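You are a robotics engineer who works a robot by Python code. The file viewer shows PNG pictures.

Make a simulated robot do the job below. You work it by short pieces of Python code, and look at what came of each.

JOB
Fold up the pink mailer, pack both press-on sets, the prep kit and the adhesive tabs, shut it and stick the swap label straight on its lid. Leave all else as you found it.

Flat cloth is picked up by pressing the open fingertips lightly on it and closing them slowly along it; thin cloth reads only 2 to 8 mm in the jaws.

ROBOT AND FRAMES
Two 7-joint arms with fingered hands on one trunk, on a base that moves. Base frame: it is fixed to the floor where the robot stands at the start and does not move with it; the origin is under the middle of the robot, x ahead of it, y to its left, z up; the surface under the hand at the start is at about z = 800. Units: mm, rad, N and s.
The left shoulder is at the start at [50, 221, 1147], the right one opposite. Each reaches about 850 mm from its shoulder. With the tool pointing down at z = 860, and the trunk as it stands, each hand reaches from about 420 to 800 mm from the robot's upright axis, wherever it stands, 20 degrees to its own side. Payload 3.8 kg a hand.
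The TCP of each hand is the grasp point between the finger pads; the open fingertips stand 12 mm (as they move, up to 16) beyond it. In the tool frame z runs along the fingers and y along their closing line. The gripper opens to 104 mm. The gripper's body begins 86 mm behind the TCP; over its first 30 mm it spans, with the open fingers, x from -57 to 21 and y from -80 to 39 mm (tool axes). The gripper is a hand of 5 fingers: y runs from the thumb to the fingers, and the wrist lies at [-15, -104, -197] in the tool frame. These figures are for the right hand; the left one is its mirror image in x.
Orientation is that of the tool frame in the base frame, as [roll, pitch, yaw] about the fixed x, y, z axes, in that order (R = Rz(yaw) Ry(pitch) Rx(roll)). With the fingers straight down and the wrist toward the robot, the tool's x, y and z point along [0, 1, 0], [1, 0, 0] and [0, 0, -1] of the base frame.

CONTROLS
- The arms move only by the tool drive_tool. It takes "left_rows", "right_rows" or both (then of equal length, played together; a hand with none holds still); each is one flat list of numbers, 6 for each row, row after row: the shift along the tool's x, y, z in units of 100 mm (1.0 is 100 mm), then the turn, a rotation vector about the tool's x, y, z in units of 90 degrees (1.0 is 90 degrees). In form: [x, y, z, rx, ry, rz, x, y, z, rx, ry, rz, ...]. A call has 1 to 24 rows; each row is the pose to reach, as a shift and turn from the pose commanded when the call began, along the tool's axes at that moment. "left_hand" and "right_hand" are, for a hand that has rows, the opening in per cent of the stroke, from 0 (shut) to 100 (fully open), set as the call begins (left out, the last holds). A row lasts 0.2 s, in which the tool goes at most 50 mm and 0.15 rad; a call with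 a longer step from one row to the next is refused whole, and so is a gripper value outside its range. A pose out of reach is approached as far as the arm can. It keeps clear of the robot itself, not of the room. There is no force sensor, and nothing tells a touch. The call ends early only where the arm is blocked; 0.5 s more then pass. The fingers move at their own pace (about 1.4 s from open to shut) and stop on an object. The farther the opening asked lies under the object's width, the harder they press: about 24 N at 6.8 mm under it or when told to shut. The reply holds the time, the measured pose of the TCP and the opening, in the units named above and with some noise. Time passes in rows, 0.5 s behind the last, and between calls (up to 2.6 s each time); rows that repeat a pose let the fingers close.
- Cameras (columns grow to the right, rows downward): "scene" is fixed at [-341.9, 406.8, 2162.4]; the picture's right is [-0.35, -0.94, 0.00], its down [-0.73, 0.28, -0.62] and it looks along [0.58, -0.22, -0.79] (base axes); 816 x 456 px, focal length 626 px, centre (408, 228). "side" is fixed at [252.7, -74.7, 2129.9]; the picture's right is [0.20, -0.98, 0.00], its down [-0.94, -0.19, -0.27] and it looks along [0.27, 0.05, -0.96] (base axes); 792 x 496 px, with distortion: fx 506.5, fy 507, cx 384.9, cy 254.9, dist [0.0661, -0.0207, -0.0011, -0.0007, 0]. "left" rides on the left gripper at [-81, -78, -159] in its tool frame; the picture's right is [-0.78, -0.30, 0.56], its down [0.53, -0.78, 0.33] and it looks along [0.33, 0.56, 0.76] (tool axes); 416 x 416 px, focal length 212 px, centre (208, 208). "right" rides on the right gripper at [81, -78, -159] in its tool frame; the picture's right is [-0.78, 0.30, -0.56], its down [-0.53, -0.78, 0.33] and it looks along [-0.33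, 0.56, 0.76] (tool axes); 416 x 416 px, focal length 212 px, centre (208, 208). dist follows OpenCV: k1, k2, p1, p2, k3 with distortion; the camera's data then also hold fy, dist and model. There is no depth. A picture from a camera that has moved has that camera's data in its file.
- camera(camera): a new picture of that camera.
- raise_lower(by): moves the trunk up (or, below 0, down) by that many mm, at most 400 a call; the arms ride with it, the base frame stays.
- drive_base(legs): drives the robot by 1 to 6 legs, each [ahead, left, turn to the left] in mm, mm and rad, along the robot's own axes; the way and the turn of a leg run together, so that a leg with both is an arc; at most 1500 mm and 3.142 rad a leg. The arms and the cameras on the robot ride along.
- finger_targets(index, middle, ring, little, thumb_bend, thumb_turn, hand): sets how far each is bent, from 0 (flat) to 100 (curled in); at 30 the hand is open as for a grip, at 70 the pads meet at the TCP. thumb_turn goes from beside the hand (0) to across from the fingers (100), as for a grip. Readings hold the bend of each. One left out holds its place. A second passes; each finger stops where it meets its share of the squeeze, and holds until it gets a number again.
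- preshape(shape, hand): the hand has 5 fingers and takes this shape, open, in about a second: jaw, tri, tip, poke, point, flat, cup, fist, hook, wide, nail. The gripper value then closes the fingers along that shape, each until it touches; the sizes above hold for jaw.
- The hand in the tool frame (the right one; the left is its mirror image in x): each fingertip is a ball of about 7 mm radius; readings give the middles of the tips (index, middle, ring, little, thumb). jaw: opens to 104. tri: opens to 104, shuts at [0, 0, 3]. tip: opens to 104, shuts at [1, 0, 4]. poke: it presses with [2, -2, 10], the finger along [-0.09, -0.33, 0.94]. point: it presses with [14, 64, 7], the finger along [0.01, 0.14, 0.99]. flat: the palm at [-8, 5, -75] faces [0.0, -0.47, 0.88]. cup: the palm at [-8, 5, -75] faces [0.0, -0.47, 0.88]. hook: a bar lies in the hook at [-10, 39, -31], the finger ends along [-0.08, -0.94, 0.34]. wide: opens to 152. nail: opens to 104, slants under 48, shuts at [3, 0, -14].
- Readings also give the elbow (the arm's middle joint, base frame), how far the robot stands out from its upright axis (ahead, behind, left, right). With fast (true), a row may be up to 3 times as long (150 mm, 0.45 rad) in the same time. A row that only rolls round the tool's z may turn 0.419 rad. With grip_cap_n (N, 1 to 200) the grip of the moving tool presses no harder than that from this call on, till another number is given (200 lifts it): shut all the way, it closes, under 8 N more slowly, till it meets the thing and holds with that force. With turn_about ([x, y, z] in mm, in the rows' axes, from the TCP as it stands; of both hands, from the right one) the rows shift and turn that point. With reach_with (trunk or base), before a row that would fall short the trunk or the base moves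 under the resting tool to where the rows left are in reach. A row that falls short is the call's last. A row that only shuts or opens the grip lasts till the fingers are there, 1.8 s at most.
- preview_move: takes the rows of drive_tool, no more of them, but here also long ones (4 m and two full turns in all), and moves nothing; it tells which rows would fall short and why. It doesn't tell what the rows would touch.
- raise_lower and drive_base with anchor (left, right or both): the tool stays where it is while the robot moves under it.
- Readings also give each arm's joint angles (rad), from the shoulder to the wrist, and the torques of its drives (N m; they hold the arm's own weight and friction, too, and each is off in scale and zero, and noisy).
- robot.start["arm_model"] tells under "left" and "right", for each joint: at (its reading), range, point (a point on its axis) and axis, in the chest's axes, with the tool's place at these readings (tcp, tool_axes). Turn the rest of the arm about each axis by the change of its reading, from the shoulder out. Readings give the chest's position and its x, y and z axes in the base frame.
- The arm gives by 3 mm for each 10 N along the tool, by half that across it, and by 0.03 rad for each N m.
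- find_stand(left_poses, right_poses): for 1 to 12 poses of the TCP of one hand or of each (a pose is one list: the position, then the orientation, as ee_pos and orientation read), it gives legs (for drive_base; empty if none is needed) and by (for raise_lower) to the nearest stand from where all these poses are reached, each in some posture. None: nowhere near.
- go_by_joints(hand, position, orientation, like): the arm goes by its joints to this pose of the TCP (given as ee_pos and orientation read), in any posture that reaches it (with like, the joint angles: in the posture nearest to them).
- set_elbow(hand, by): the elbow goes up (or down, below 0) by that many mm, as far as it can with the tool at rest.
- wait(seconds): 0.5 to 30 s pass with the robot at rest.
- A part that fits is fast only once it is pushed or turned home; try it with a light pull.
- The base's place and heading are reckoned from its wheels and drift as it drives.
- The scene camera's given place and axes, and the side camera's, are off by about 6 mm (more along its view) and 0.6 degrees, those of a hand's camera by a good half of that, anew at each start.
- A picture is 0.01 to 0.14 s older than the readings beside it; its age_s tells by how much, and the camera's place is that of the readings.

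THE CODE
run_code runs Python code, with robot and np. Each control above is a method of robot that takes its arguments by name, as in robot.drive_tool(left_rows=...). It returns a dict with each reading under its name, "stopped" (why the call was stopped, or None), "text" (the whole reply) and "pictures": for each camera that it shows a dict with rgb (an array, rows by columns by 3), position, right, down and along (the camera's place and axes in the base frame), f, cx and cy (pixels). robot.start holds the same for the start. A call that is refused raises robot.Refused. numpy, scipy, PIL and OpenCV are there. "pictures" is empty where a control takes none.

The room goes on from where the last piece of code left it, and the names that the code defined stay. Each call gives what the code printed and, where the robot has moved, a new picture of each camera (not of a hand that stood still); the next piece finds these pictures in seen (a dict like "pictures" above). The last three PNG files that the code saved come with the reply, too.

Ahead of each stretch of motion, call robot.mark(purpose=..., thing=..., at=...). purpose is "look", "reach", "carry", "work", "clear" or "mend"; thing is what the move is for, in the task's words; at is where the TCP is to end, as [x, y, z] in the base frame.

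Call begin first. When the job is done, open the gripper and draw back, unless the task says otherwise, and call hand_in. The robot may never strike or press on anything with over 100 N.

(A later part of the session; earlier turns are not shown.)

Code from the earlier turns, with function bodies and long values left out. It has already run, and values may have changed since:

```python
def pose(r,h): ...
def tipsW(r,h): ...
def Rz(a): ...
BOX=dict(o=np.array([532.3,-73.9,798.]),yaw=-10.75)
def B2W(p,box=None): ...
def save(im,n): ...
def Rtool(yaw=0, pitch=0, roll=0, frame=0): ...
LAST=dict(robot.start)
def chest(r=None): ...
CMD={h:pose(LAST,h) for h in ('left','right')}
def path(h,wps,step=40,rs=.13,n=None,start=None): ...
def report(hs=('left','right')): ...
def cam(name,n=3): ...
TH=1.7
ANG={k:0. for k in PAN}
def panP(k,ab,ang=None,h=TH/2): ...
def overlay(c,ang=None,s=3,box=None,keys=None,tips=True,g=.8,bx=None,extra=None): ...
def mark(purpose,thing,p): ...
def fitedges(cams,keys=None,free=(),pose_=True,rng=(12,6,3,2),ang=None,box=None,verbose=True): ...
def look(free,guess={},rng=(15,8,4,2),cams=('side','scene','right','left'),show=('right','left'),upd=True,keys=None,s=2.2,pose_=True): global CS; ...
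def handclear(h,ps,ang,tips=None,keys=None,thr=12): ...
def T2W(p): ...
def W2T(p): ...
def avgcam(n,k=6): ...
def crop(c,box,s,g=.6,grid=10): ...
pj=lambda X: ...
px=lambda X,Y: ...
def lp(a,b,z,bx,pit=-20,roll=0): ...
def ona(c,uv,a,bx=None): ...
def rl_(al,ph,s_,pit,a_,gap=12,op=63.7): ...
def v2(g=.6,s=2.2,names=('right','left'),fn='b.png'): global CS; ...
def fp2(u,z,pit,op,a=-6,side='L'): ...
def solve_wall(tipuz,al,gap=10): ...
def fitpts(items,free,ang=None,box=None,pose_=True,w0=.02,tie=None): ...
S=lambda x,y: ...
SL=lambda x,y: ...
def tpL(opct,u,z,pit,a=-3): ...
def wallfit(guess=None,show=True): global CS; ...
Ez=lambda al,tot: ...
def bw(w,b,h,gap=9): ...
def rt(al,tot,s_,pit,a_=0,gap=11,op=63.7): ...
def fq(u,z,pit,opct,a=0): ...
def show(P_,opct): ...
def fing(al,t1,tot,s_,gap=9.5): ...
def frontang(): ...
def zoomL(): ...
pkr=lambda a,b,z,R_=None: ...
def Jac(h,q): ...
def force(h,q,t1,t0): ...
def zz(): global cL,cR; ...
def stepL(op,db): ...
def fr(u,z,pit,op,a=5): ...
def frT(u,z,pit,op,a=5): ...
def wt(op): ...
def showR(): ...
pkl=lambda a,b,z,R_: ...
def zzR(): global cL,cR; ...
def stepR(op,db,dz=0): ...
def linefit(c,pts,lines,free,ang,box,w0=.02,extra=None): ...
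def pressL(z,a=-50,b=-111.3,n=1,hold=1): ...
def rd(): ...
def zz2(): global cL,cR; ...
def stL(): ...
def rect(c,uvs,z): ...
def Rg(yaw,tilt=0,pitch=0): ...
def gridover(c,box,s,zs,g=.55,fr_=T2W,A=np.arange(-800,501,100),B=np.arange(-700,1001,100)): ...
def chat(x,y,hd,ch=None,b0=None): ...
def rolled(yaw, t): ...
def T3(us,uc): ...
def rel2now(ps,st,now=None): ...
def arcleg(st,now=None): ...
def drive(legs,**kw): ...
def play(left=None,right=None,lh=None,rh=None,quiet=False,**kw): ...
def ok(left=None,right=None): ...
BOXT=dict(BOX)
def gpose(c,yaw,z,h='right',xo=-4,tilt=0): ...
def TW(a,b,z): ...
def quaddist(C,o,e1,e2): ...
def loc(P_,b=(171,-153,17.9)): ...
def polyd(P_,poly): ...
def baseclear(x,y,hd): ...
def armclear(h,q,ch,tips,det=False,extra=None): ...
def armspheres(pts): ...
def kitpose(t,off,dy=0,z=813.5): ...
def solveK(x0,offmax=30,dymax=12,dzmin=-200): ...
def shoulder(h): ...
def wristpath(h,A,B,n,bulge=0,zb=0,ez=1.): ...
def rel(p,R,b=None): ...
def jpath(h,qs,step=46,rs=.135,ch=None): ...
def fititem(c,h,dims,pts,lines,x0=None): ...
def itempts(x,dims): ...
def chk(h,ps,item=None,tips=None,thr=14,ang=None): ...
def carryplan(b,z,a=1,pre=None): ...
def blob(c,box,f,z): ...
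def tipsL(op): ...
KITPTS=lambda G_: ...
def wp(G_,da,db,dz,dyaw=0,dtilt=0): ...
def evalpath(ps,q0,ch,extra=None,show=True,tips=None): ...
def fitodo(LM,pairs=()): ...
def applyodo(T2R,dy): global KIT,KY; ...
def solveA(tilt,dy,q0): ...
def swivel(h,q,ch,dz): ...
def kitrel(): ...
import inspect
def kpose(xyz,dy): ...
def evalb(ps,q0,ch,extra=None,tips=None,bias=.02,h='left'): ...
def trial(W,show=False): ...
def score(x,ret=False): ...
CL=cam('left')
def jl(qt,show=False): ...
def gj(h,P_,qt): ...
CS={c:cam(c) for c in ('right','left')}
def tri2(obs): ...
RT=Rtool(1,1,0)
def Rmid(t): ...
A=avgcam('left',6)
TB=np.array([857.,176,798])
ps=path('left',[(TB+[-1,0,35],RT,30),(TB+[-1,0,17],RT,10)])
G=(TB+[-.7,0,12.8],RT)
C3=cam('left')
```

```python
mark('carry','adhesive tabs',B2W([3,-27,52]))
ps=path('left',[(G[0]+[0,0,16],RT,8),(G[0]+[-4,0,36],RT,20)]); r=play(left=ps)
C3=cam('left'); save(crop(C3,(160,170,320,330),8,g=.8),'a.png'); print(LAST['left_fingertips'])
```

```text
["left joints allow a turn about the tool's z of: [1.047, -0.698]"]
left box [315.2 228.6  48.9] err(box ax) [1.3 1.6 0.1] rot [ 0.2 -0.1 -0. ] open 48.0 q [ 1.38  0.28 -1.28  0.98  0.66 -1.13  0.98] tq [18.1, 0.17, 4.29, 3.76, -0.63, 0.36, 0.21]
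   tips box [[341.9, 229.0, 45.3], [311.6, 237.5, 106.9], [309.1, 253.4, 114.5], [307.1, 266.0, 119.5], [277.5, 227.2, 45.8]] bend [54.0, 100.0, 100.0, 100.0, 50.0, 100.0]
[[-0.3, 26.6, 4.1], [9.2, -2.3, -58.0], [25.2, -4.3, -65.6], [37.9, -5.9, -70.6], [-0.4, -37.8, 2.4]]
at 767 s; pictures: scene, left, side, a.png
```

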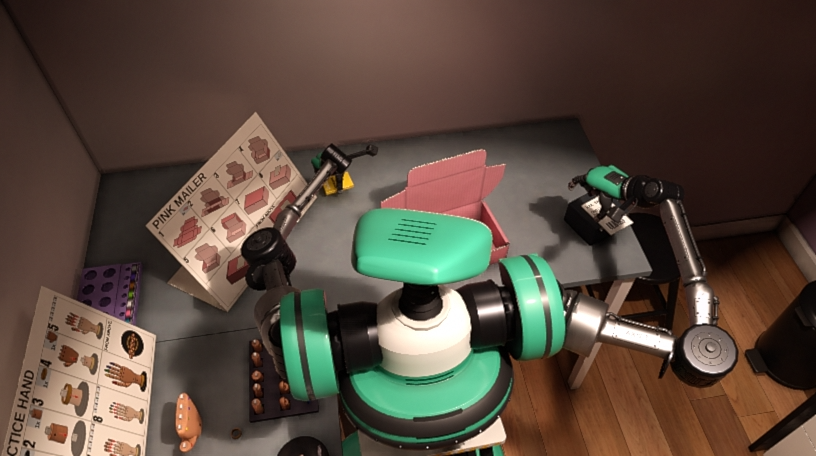

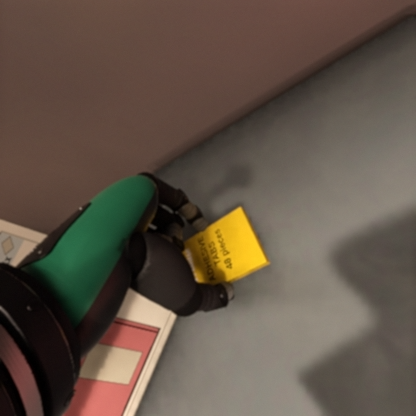

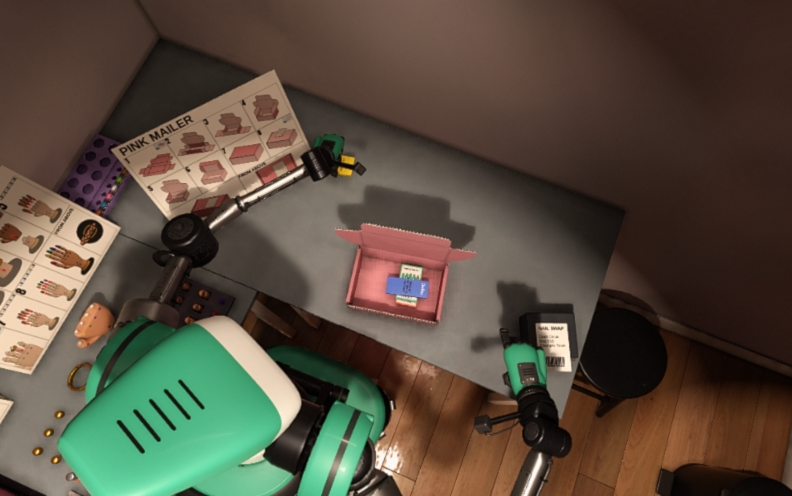

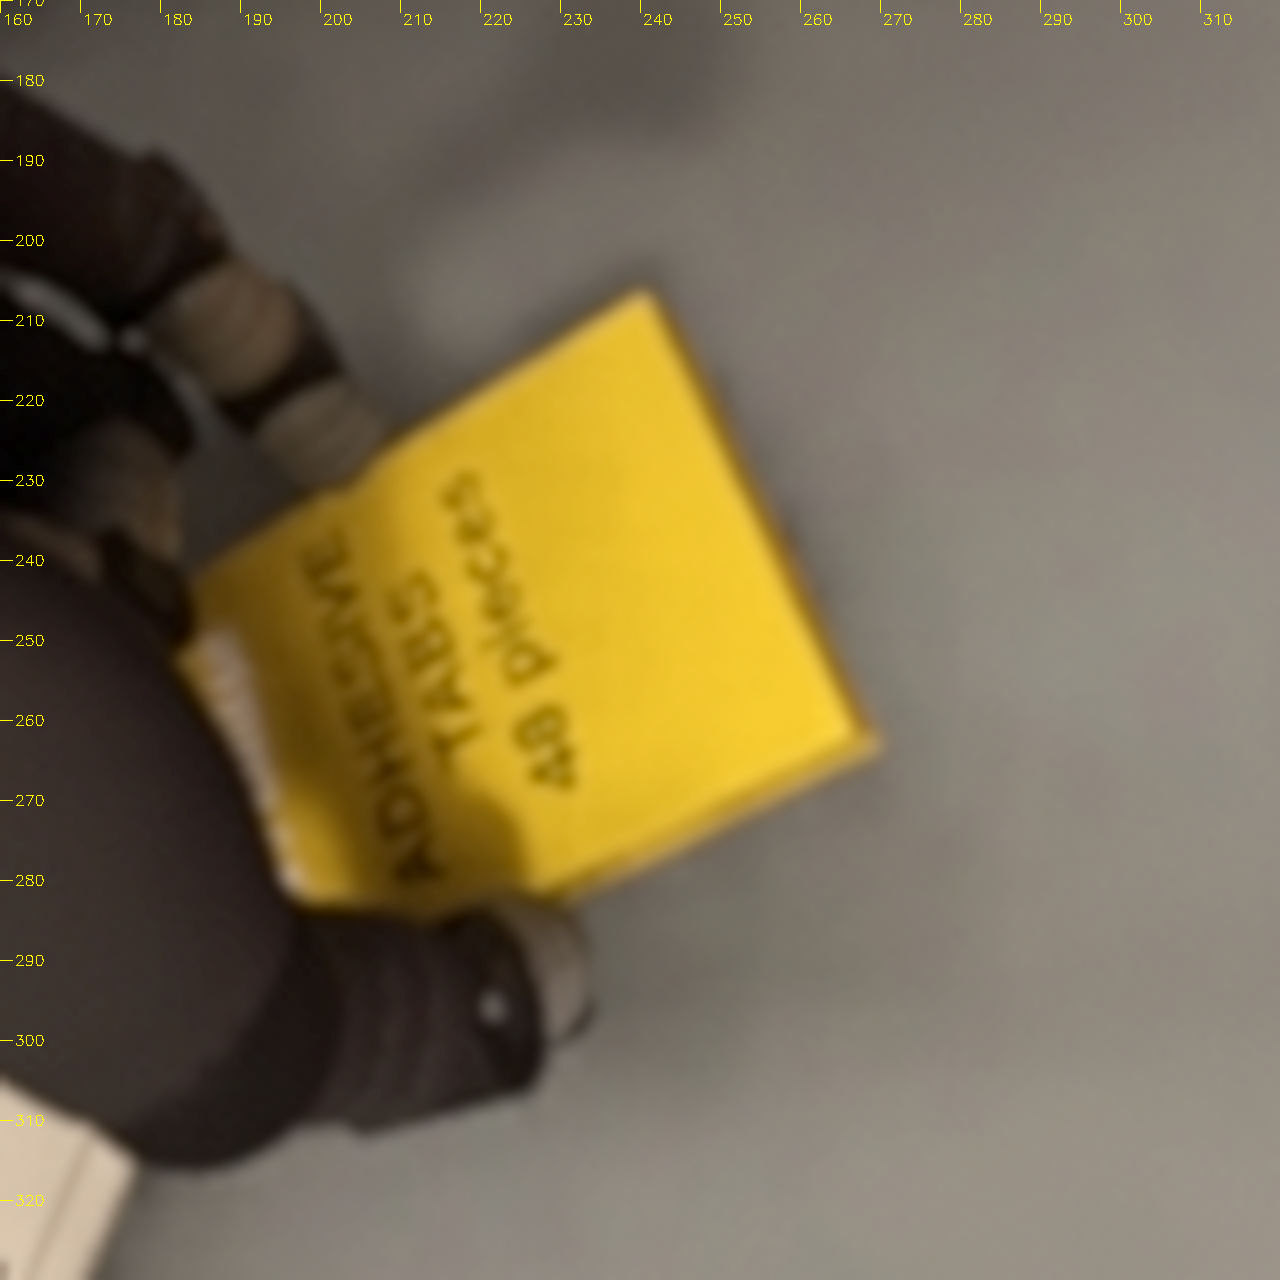

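```python
TP=np.array([[a,-5.6+b,9.8+c] for a in(-40,0,40) for b in(-27,27) for c in(-4.5,4.5)],float); tipsT=np.array(LAST['left_fingertips'])
RT2=Rtool(-2,1,0); pt=B2W([7,-27,53.5])
Wt=[(np.array([780.,200,905]),RT),(np.array([660.,215,935]),RT),(np.array([552.,170,945]),RT2),(pt+[-14,65,85],RT2),(pt+[-2,6,30],RT2),(pt+[0,0,8],RT2,20),(pt,RT2,8)]
ps=path('left',Wt,step=44); print(len(ps))
q,m=evalpath(ps,LAST['left_joint angles'],chest(),TP,tips=tipsT); chk('left',ps,TP,tips=tipsT,thr=25); chk('left',ps[-1:],None,tips=tipsL(70),thr=25); ok(ps,None)
```

```text
16
[234. 310.  75.] 0 [ 1.37  0.42 -1.27  1.26  0.66 -1.26  1.05] el [-130.  511.  264.] {'card': (37, 79)}
[199. 314. 102.] 0 [ 1.38  0.53 -1.25  1.47  0.68 -1.37  1.11] el [-140.  540.  269.] {}
[159. 313. 115.] 0 [ 1.36  0.61 -1.24  1.68  0.68 -1.46  1.18] el [-152.  562.  270.] {}
[117. 311. 126.] 0 [ 1.35  0.68 -1.23  1.86  0.69 -1.55  1.26] el [-164.  580.  270.] {}
[ 75. 308. 136.] 0 [ 1.34  0.74 -1.22  2.03  0.7  -1.64  1.33] el [-173.  593.  272.] {}
[ 38. 285. 140.] 0 [ 1.33  0.71 -1.23  2.14  0.7  -1.73  1.41] el [-169.  587.  269.] {}
[  2. 262. 144.] 0 [ 1.33  0.66 -1.24  2.23  0.7  -1.82  1.48] el [-162.  574.  265.] {}
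[-26. 233. 147.] 0 [ 1.34  0.57 -1.27  2.26  0.69 -1.9   1.56] el [-149.  550.  260.] {}
[-23. 190. 145.] 0 [ 1.36  0.41 -1.31  2.15  0.66 -1.94  1.59] el [-130.  507.  258.] {}
[-20. 147. 142.] 0 [ 1.37  0.26 -1.34  2.03  0.64 -1.95  1.62] el [-119.  464.  259.] {}
[-18. 103. 140.] 0 [ 1.39  0.11 -1.36  1.89  0.62 -1.94  1.63] el [-114.  422.  261.] {}
[-14.  61. 137.] 0 [ 1.4  -0.03 -1.38  1.73  0.61 -1.92  1.64] el [-115.  381.  265.] {}
[ -2.  31. 108.] 0 [ 1.38 -0.11 -1.44  1.57  0.57 -1.83  1.63] el [-121.  355.  260.] {}
[ 8.  5. 80.] 0 [ 1.36 -0.2  -1.48  1.41  0.54 -1.74  1.63] el [-130.  331.  254.] {}
[11.  1. 61.] 0 [ 1.34 -0.22 -1.51  1.36  0.52 -1.7   1.63] el [-133.  326.  248.] {}
[11.  1. 54.] 0 [ 1.33 -0.22 -1.52  1.35  0.51 -1.68  1.64] el [-135.  326.  245.] {}
0 [281. 238.  75.] {} {'card': 16}
6 [ 44. 231. 144.] {} {'flL': 22}
8 [  7. 165. 145.] {'flL': (23.0, 0)} {}
9 [  2. 122. 142.] {'lid': (24.2, 0), 'flL': (23.4, 27)} {}
13 [  5. -22.  80.] {'lid': (22.8, 8)} {}
14 [  7. -27.  61.] {'lid': (22.0, 8)} {}
15 [  7. -27.  54.] {'lid': (22.4, 8)} {}
0 [  7. -27.  54.] {'back': (21.4, 18), 'lid': (22.4, 8)} 
every row is in reach
at 767 s; pictures: scene, side
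```

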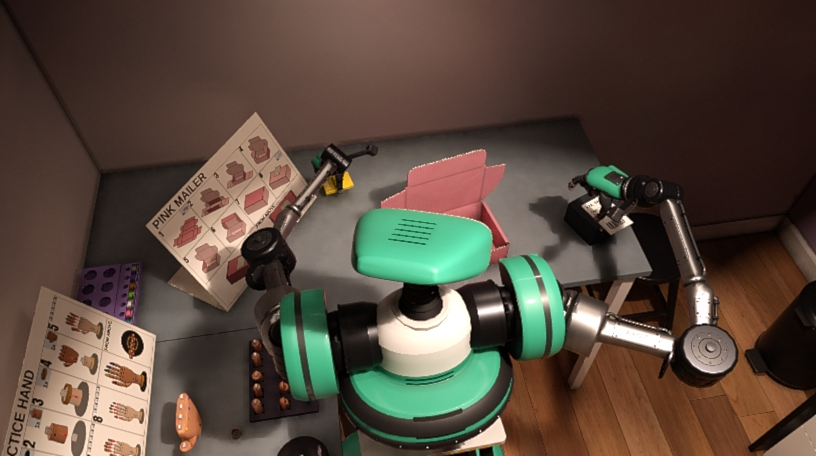

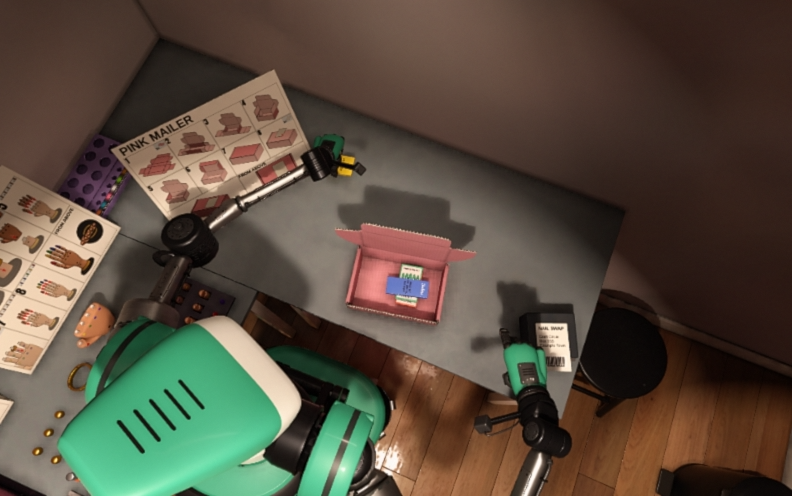

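```python
r=play(left=ps[:-1]); print(W2T(np.array(LAST['left_elbow'])))
C2=cam('left'); CR=cam('right')
save(np.hstack([crop(C2,(130,150,350,370),4,g=.9,grid=20),crop(CR,(0,110,130,240),880/130,g=.9)]),'a.png')
```

```text
["left joints allow a turn about the tool's z of: [2.618, -0.349]"]
left box [  8.3 -25.7  63.5] err(box ax) [1.3 1.3 2.1] rot [0.3 0.1 0.1] open 48.0 q [ 1.5  -0.22 -1.65  1.36  0.73 -1.62  1.74] tq [12.27, -1.1, 5.14, 1.95, -0.96, -0.15, 0.35]
   tips box [[35.0, -26.6, 59.8], [5.4, -16.7, 121.5], [3.6, -0.7, 129.2], [2.3, 12.0, 134.2], [-28.7, -24.6, 60.2]] bend [54.0, 100.0, 100.0, 100.0, 50.0, 100.0]
[-119.40787887  324.42102038  287.8       ]
at 770 s; pictures: scene, left, side, a.png
```

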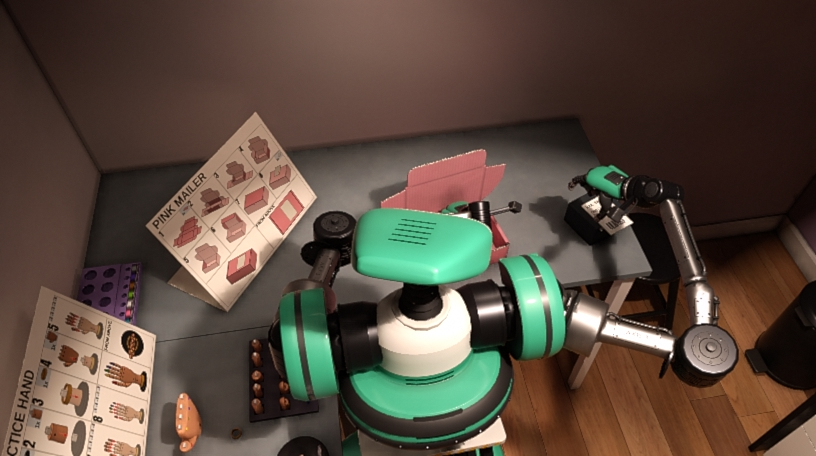

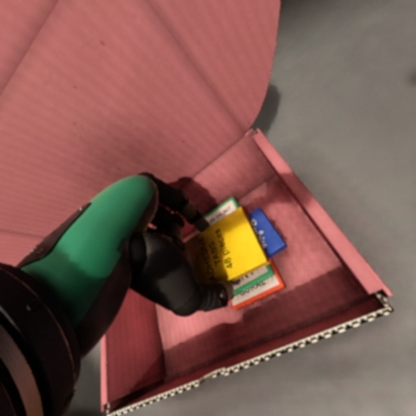

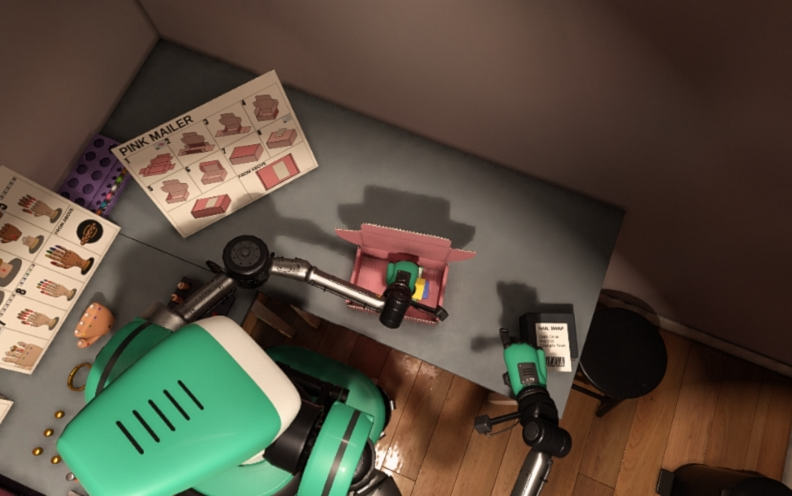

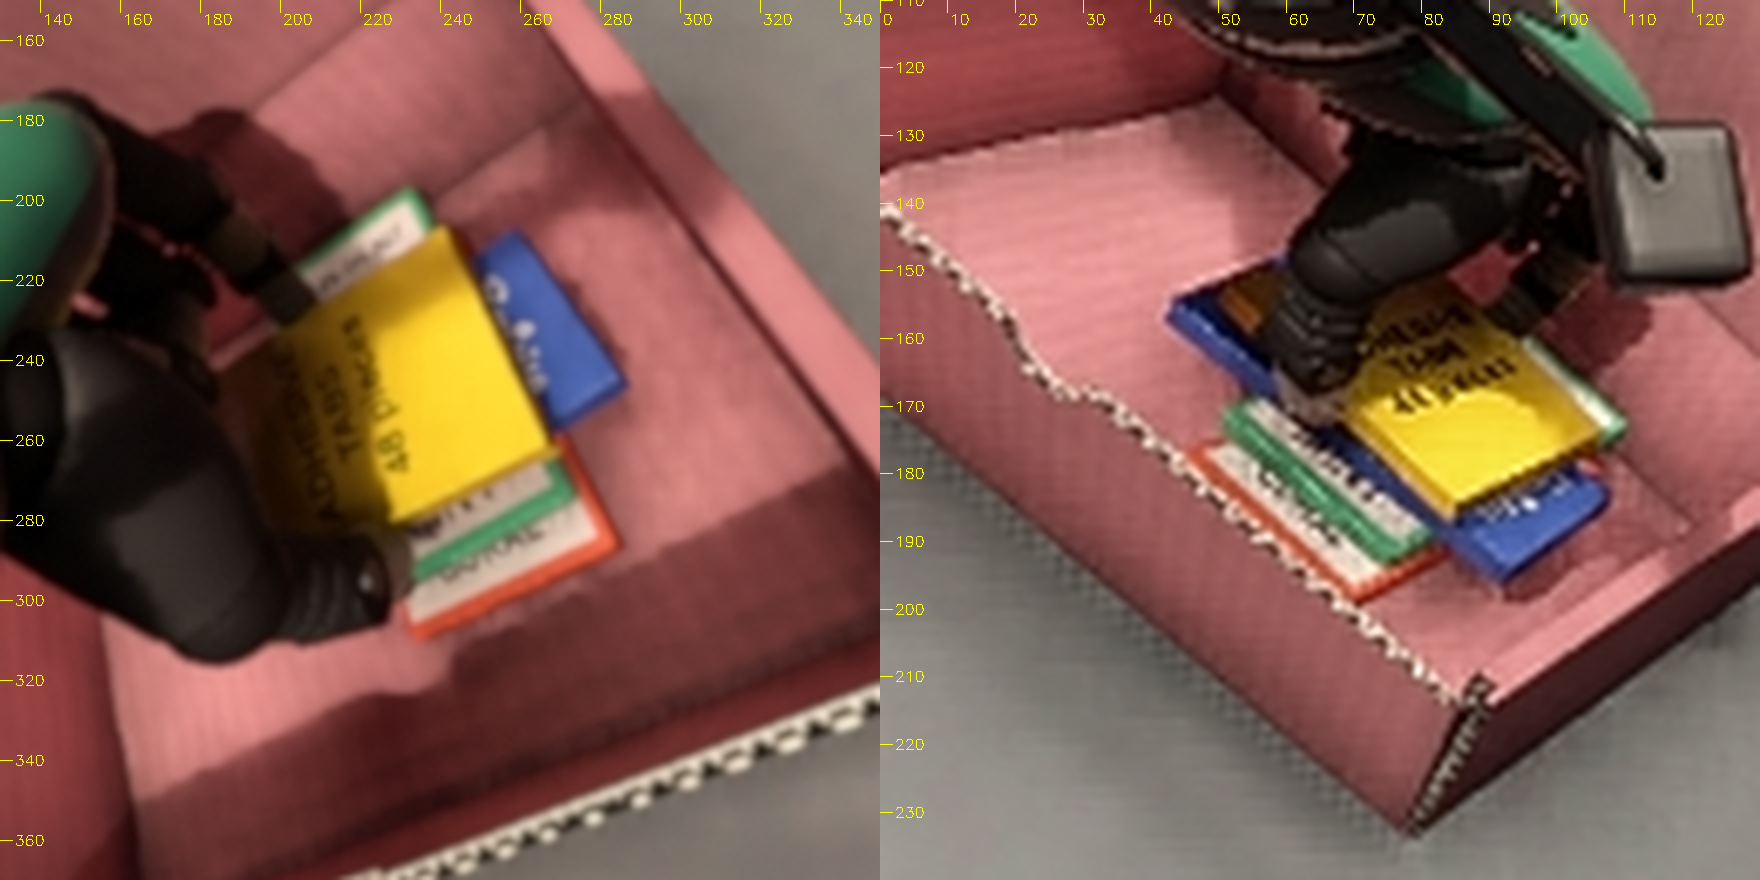

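```python
pt=B2W([6.5,-28,52.3]); r=play(left=path('left',[(pt,RT2,6)]))
mark('clear','adhesive tabs',pt+[-15,60,110])
r=play(left=[(pt,RT2)],lh=64)
C2=cam('left'); CR=cam('right')
save(np.hstack([crop(C2,(130,150,350,370),4,g=.9,grid=20),crop(CR,(0,110,130,240),880/130,g=.9)]),'a.png')
```

```text
["left joints allow a turn about the tool's z of: [2.618, -0.349]"]
left box [  6.7 -27.9  52.2] err(box ax) [ 0.2  0.1 -0.1] rot [0.2 0.1 0. ] open 48.0 q [ 1.44 -0.22 -1.62  1.34  0.66 -1.63  1.72] tq [13.02, -1.95, 4.52, 3.36, -0.9, -0.29, 0.29]
   tips box [[33.3, -28.9, 48.5], [3.7, -18.8, 110.2], [2.0, -2.8, 117.8], [0.6, 10.0, 122.8], [-30.4, -26.8, 48.9]] bend [54.0, 100.0, 100.0, 100.0, 50.0, 100.0]
["left joints allow a turn about the tool's z of: [2.618, -0.349]"]
left box [  6.9 -28.1  51.9] err(box ax) [ 0.4 -0.1 -0.4] rot [0.2 0.1 0. ] open 66.8 q [ 1.44 -0.22 -1.62  1.34  0.66 -1.63  1.72] tq [13.16, -2.22, 4.86, 2.28, -0.82, -0.36, 0.29]
   tips box [[46.8, -28.7, 48.6], [1.7, -19.5, 99.5], [-0.2, -3.5, 107.4], [-2.6, 7.8, 114.5], [-34.3, -27.3, 48.0]] bend [44.0, 93.0, 96.0, 97.0, 44.0, 100.0]
at 773 s; pictures: scene, left, side, a.png
```

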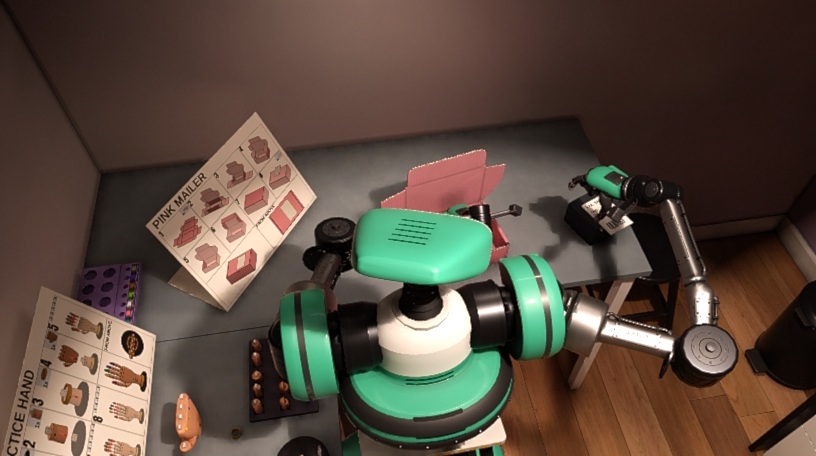

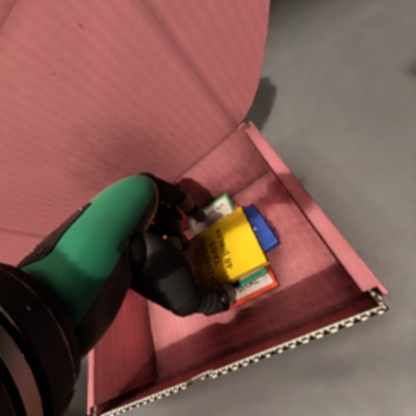

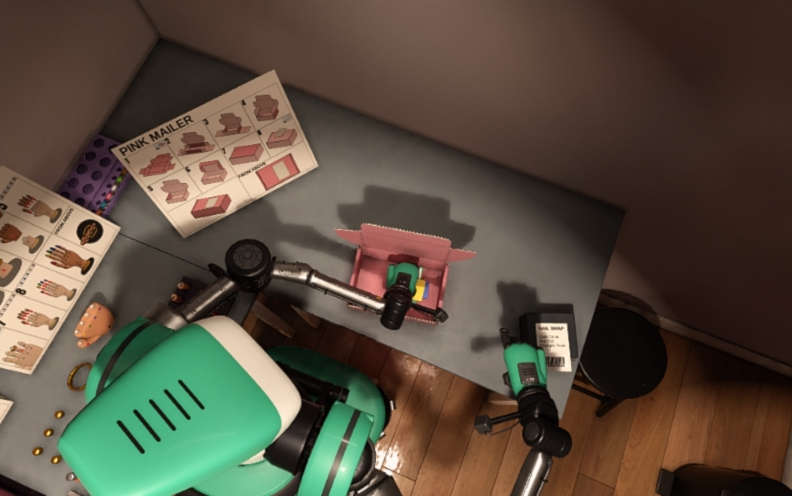

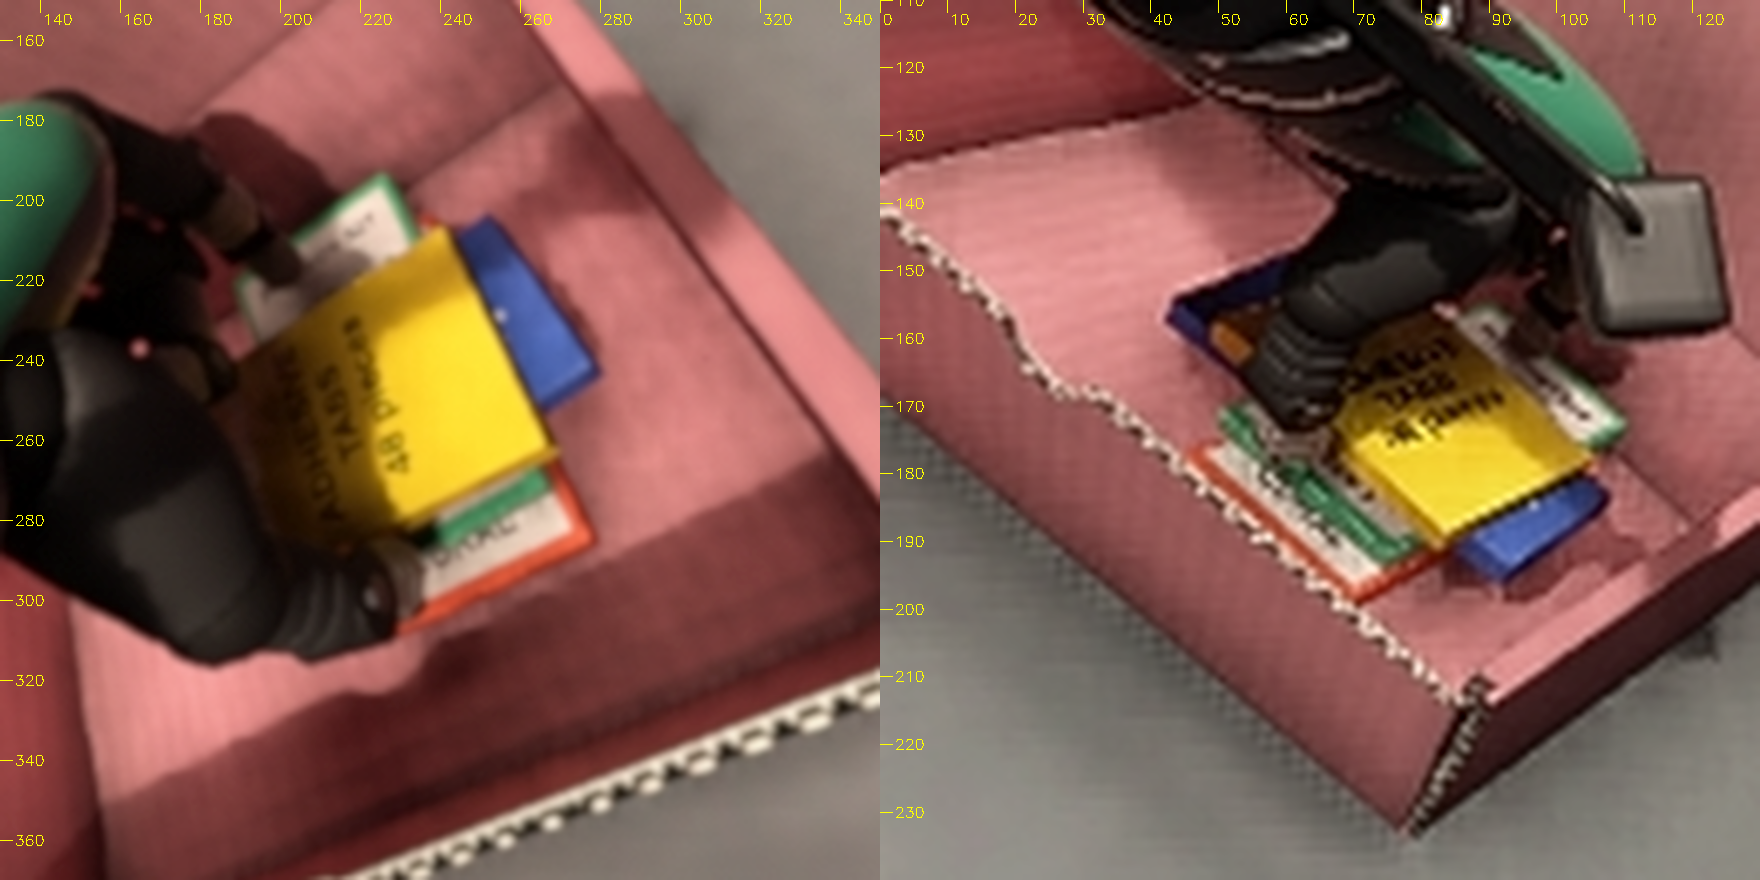

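```python
ST=(0,-46,0); now=np.array(LAST['robot x, y, heading'],float); leg=arcleg(ST); print(now,leg)
def arcpts(leg,now,n=10):
    out=[]
    for t in np.linspace(0,1,n+1):
        th=leg[2]*t; d=Rz(np.degrees(now[2]+th/2))@np.array([leg[0],leg[1],0])*t*np.sinc(th/2/np.pi); out.append(np.array([now[0]+d[0],now[1]+d[1],now[2]+th]))
    return out
PL=(np.array([440.,0,1115]),Rtool(0,5,-10)); PLn=rel(*PL); print(PLn[0])
bi=Rz(-np.degrees(now[2])); PRr=(bi@(CMD['right'][0]-[now[0],now[1],0]),bi@CMD['right'][1]); print(PRr[0])
for b in arcpts(leg,now):
    print(b[:2].round(0),np.round(baseclear(b[0]+2,b[1]-6,np.degrees(b[2])+.8)),handclear('left',rel(*PL,b),ANG,tips=tipsL(104),thr=45),rel(*PRr,b)[0].round(0))
ps=path('left',[(pt+[-2,6,35],RT2,30),(pt+[-16,70,130],Rtool(-5,4,-10)),PLn],step=46); q,m=evalpath(ps,LAST['left_joint angles'],chest(),None,tips=tipsL(66)); chk('left',ps,None,tips=tipsL(66),thr=22); ok(ps,None)
```

```text
[ 1.342e+02  1.966e+02 -1.780e-01] [-112.25408001409617, -253.90291662756886, 0.178]
[ 567.24790496  118.69292711 1115.        ]
[ 337.32130832 -441.04193106 1059.4       ]
[134. 197.] [38. 40.] {} [ 388. -297. 1059.]
[119. 173.] [60. 63.] {} [ 382. -316. 1059.]
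[104. 150.] [84. 86.] {'tuck': (40.5, 18)} [ 375. -334. 1059.]
[ 89. 126.] [108. 109.] {'tuck': (37.1, 18)} [ 369. -353. 1059.]
[ 75. 102.] [132. 133.] {'tuck': (39.0, 18)} [ 364. -372. 1059.]
[62. 78.] [156. 157.] {} [ 358. -391. 1059.]
[48. 54.] [180. 176.] {} [ 354. -410. 1059.]
[36. 29.] [205. 181.] {} [ 349. -429. 1059.]
[23.  4.] [223. 187.] {} [ 345. -448. 1059.]
[ 11. -21.] [213. 192.] {} [ 341. -468. 1059.]
[  0. -46.] [204. 196.] {} [ 337. -487. 1059.]
[ 8.  4. 81.] 0 [ 1.48 -0.2  -1.58  1.4   0.69 -1.68  1.72] el [-120.  331.  285.] {}
[ -0.  23. 116.] 0 [ 1.51 -0.09 -1.53  1.59  0.7  -1.73  1.75] el [-110.  362.  294.] {}
[-10.  47. 153.] 0 [ 1.54  0.03 -1.47  1.79  0.71 -1.76  1.78] el [-104.  397.  303.] {}
[-17.  72. 189.] 0 [ 1.57  0.14 -1.4   1.94  0.74 -1.78  1.78] el [-102.  429.  313.] {}
[-13. 103. 221.] 0 [ 1.6   0.24 -1.32  2.02  0.81 -1.8   1.72] el [-104.  459.  325.] {}
[ -9. 134. 253.] 0 [ 1.63  0.34 -1.24  2.08  0.88 -1.81  1.64] el [-109.  488.  336.] {}
[ -6. 165. 285.] 0 [ 1.66  0.43 -1.16  2.11  0.97 -1.81  1.56] el [-117.  515.  347.] {}
[ -2. 196. 317.] 0 [ 1.69  0.51 -1.07  2.13  1.05 -1.81  1.47] el [-127.  539.  357.] {}
4 [  1.  78. 221.] {'tuck': (18.5, 27)} 
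5 [ 11. 108. 253.] {'tuck': (10.7, 19)} 
every row is in reach
at 773 s; pictures: scene, side
```

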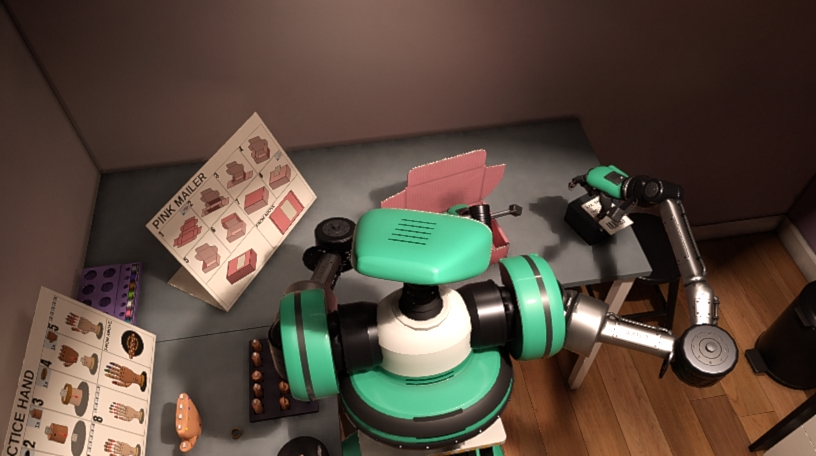

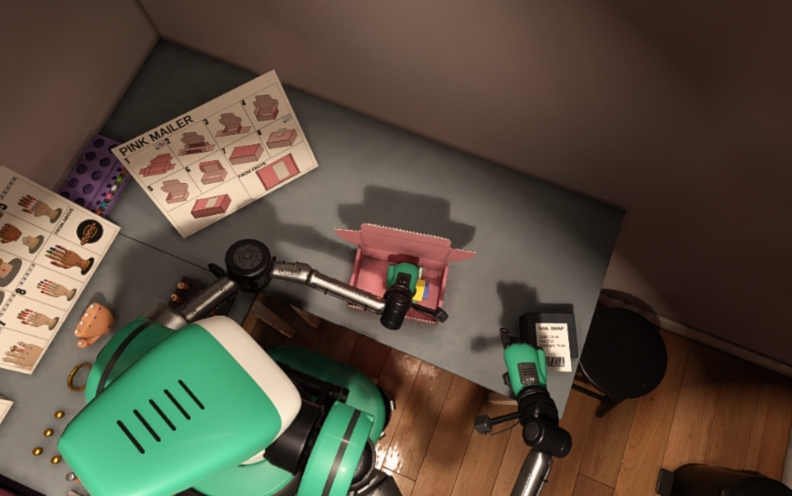

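```python
ps=path('left',[(pt+[-3,6,35],RT2,30),(pt+[-30,70,130],Rtool(-5,4,-10)),(pt+[-16,150,225],Rtool(-9,5,-10)),PLn],step=46); chk('left',ps,None,tips=tipsL(66),thr=20); ok(ps,None)
mark('clear','adhesive tabs',PLn); r=play(left=ps)
mark('reach','pink mailer lid',np.array([605.,-100,1065])); r=drive([leg])
report()
v2()
```

```text
every row is in reach
["left joints allow a turn about the tool's z of: [4.014, -2.269]"]
left box [ 26.9 168.  316.6] err(box ax) [-2.6  0.8 -0.4] rot [-0.  -0.2  0.2] open 66.8 q [ 1.85  0.57 -1.2   2.13  1.16 -1.71  1.53] tq [11.99, 0.69, 4.87, -0.73, -0.92, 0.05, 0.33]
   tips box [[66.5, 161.7, 316.3], [21.6, 186.2, 360.1], [21.3, 203.3, 365.7], [21.4, 215.6, 370.4], [-13.6, 173.2, 309.7]] bend [44.0, 93.0, 95.0, 96.0, 44.0, 100.0]
stopped None base [0.9, -41.7, 0.004] 0.2 [9.5, -37.5, 1150.6] [492.0, 377.0, 419.0, 576.0]
left box [-100.1   12.1  316.3] err(box ax) [0. 0. 0.] rot [0. 0. 0.] open 66.8 q [ 1.85  0.58 -1.2   2.14  1.16 -1.71  1.53] tq [11.27, 1.39, 4.86, 0.05, -0.86, 0.2, 0.31]
   tips box [[-60.0, 13.2, 316.0], [-108.6, 29.2, 359.8], [-112.1, 45.9, 365.3], [-114.2, 58.0, 370.0], [-140.8, 9.8, 309.4]] bend [44.0, 93.0, 95.0, 96.0, 44.0, 100.0]
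right box [-190.  -432.6  262.4] err(box ax) [0. 0. 0.] rot [0. 0. 0.] open 78.6 q [ 1.65  2.25 -1.29  2.15  2.22 -0.96 -0.63] tq [-0.54, 0.99, 8.89, -0.98, 0.44, 0.67, -0.02]
   tips box [[-149.5, -413.1, 270.7], [-201.3, -447.4, 306.8], [-198.0, -464.6, 314.4], [-196.4, -475.7, 319.7], [-229.1, -452.0, 247.8]] bend [40.0, 93.0, 95.0, 96.0, 41.0, 99.0]
at 778 s; pictures: scene, right, left, side, b.png
```

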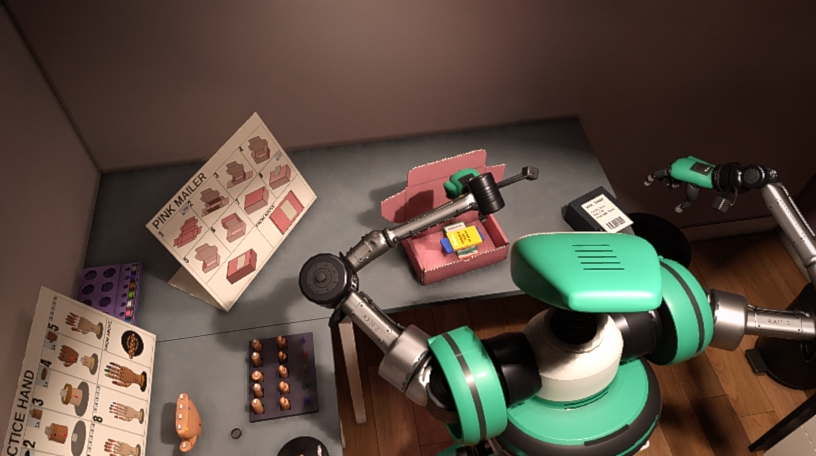

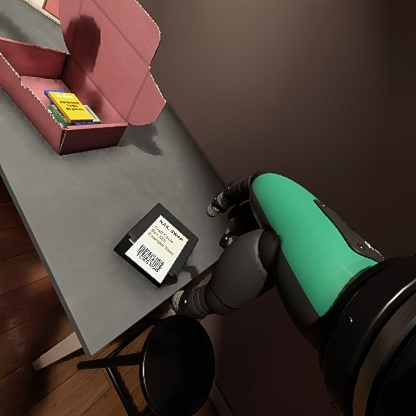

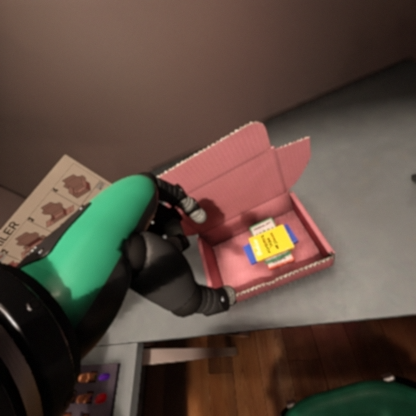

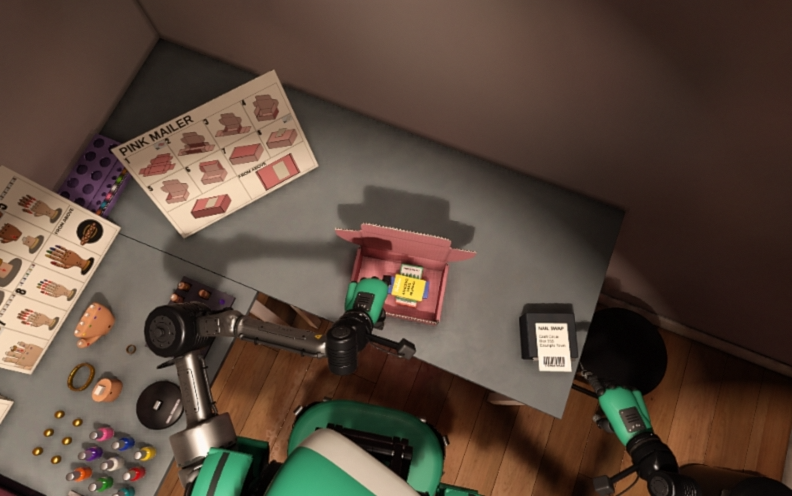

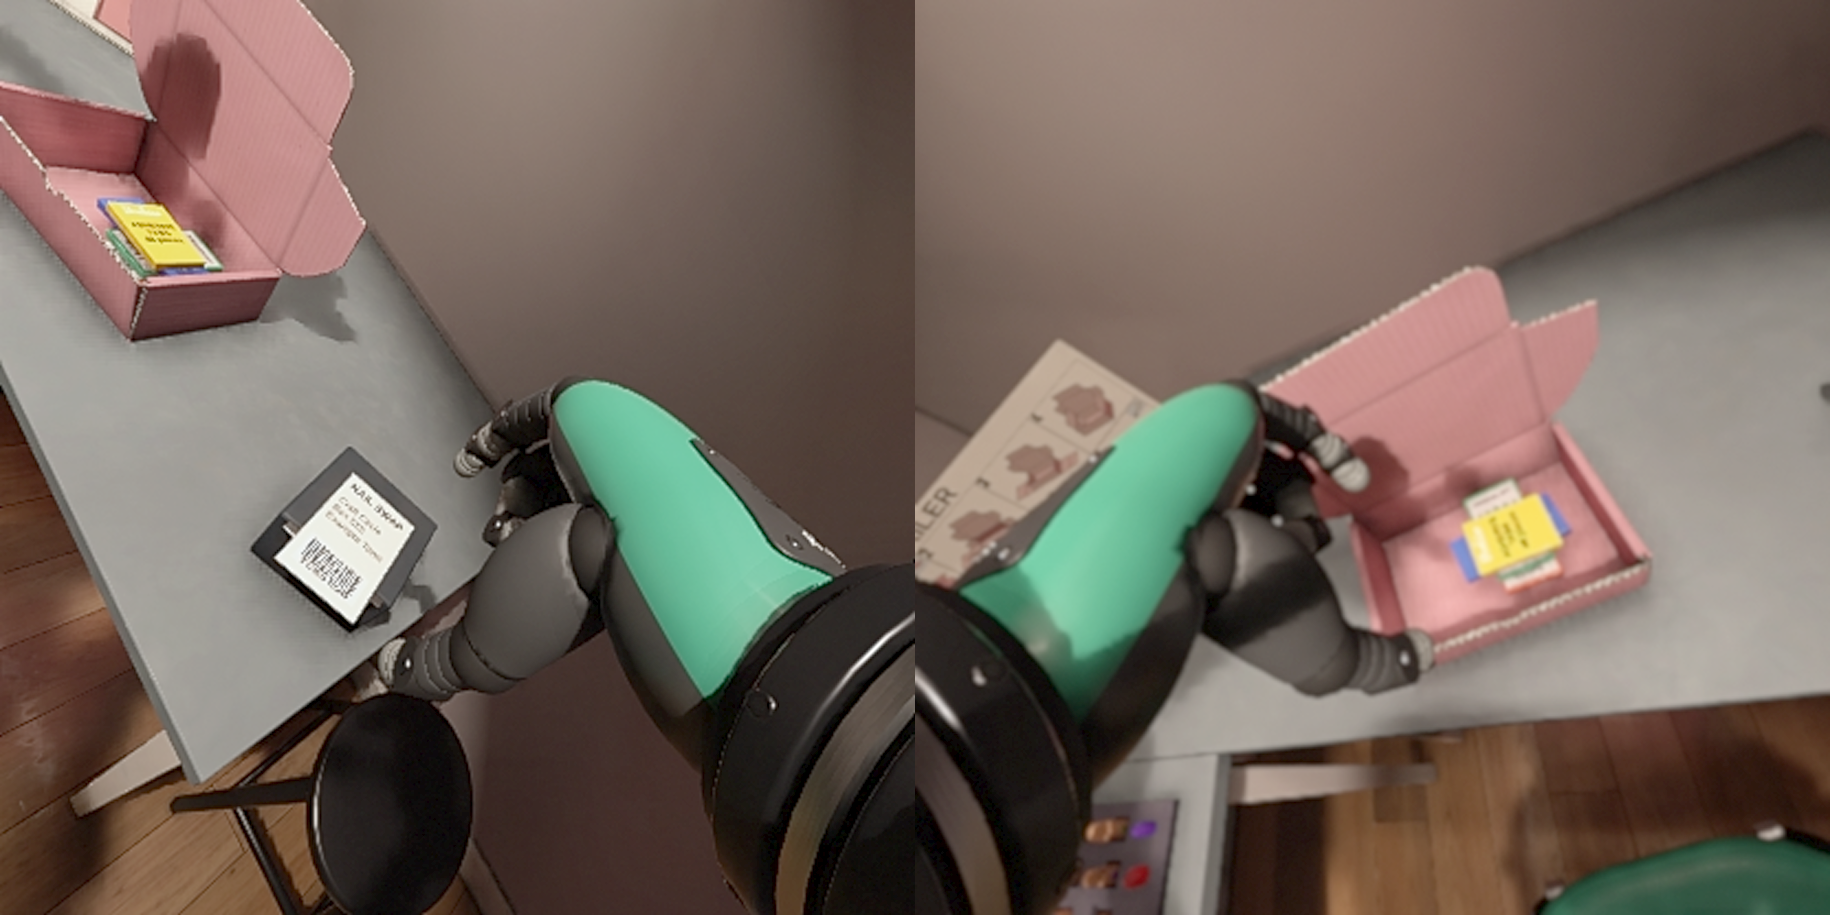

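```python
LABC2=avgcam('right',4)
nb,na=look(['lid','back','front','flL','flR','tuck'],rng=(12,8,4,2),cams=('right','left'))
print(BOXT)
nb2,na2=fitedges([cam('side'),cam('scene')],free=['lid','flL','flR','tuck'],ang=ANG,rng=(6,4,2),keys=None,pose_=True)
```

```text
fit [533.5 -48.4 798. ] 0.12 {'lid': np.float64(17.0), 'back': np.float64(77.7), 'front': np.float64(85.2), 'flL': np.float64(1.1), 'flR': np.float64(-3.0), 'tuck': np.float64(1.6)} n [123, 179] med 0.4
{'o': array([541.1287682 , -45.59932849, 798.        ]), 'yaw': np.float64(0.24877616195710792)}
fit [536.8 -45.8 798. ] -0.23 {'lid': np.float64(16.7), 'flL': np.float64(3.9), 'flR': np.float64(-5.4), 'tuck': np.float64(0.4)} n [185, 180] med 0.29
at 778 s; pictures: a.png
```

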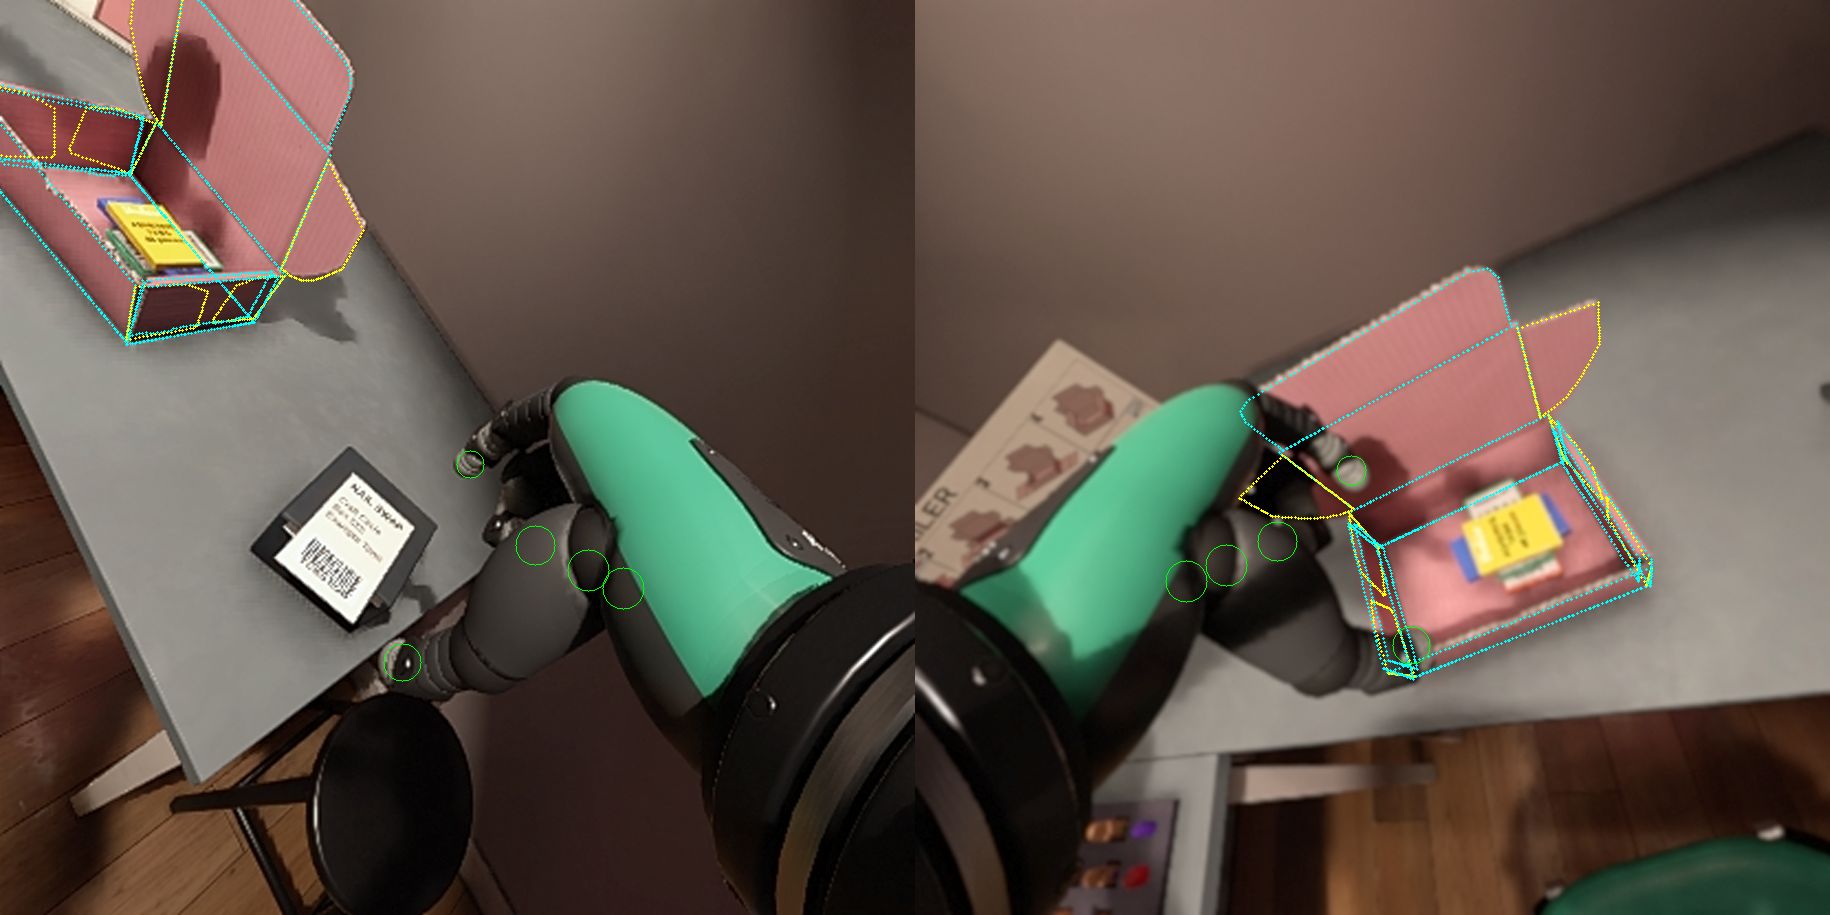

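```python
ANG.update(back=83.3,front=84.5,lid=10.5,tuck=2); BOX['o']=np.array([538.,-47,798])
nb,na=look(['lid','flL','flR','tuck'],rng=(5,4,2),cams=('right','left'),show=None)
nb2,na2=fitedges([cam('side'),cam('scene')],free=['lid','flL','flR','tuck'],ang=ANG,rng=(4,3,2),keys=None,pose_=True)
save(np.hstack([overlay(CS['right'],s=5,box=(0,0,180,180),tips=False),overlay(CS['left'],s=4.5,box=(140,110,340,310),tips=False)]),'a.png')
print(panP('tuck',[(290.7,0),(359.5,0)]),panP('lid',[(146.8,0)]),TH)
```

```text
fit [534.3 -48.5 798. ] 0.24 {'lid': np.float64(10.4), 'flL': np.float64(-11.4), 'flR': np.float64(-6.5), 'tuck': np.float64(1.5)} n [111, 175] med 0.33
fit [538.3 -47.6 798. ] 0.49 {'lid': np.float64(9.9), 'flL': np.float64(-1.4), 'flR': np.float64(-7.2), 'tuck': np.float64(0.4)} n [178, 160] med 0.27
[[ 73.30724192   0.         216.54925602]
 [ 67.02218509   0.         285.06157652]] [[82.67029551  0.         72.95418916]] 1.7
at 778 s; pictures: a.png
```

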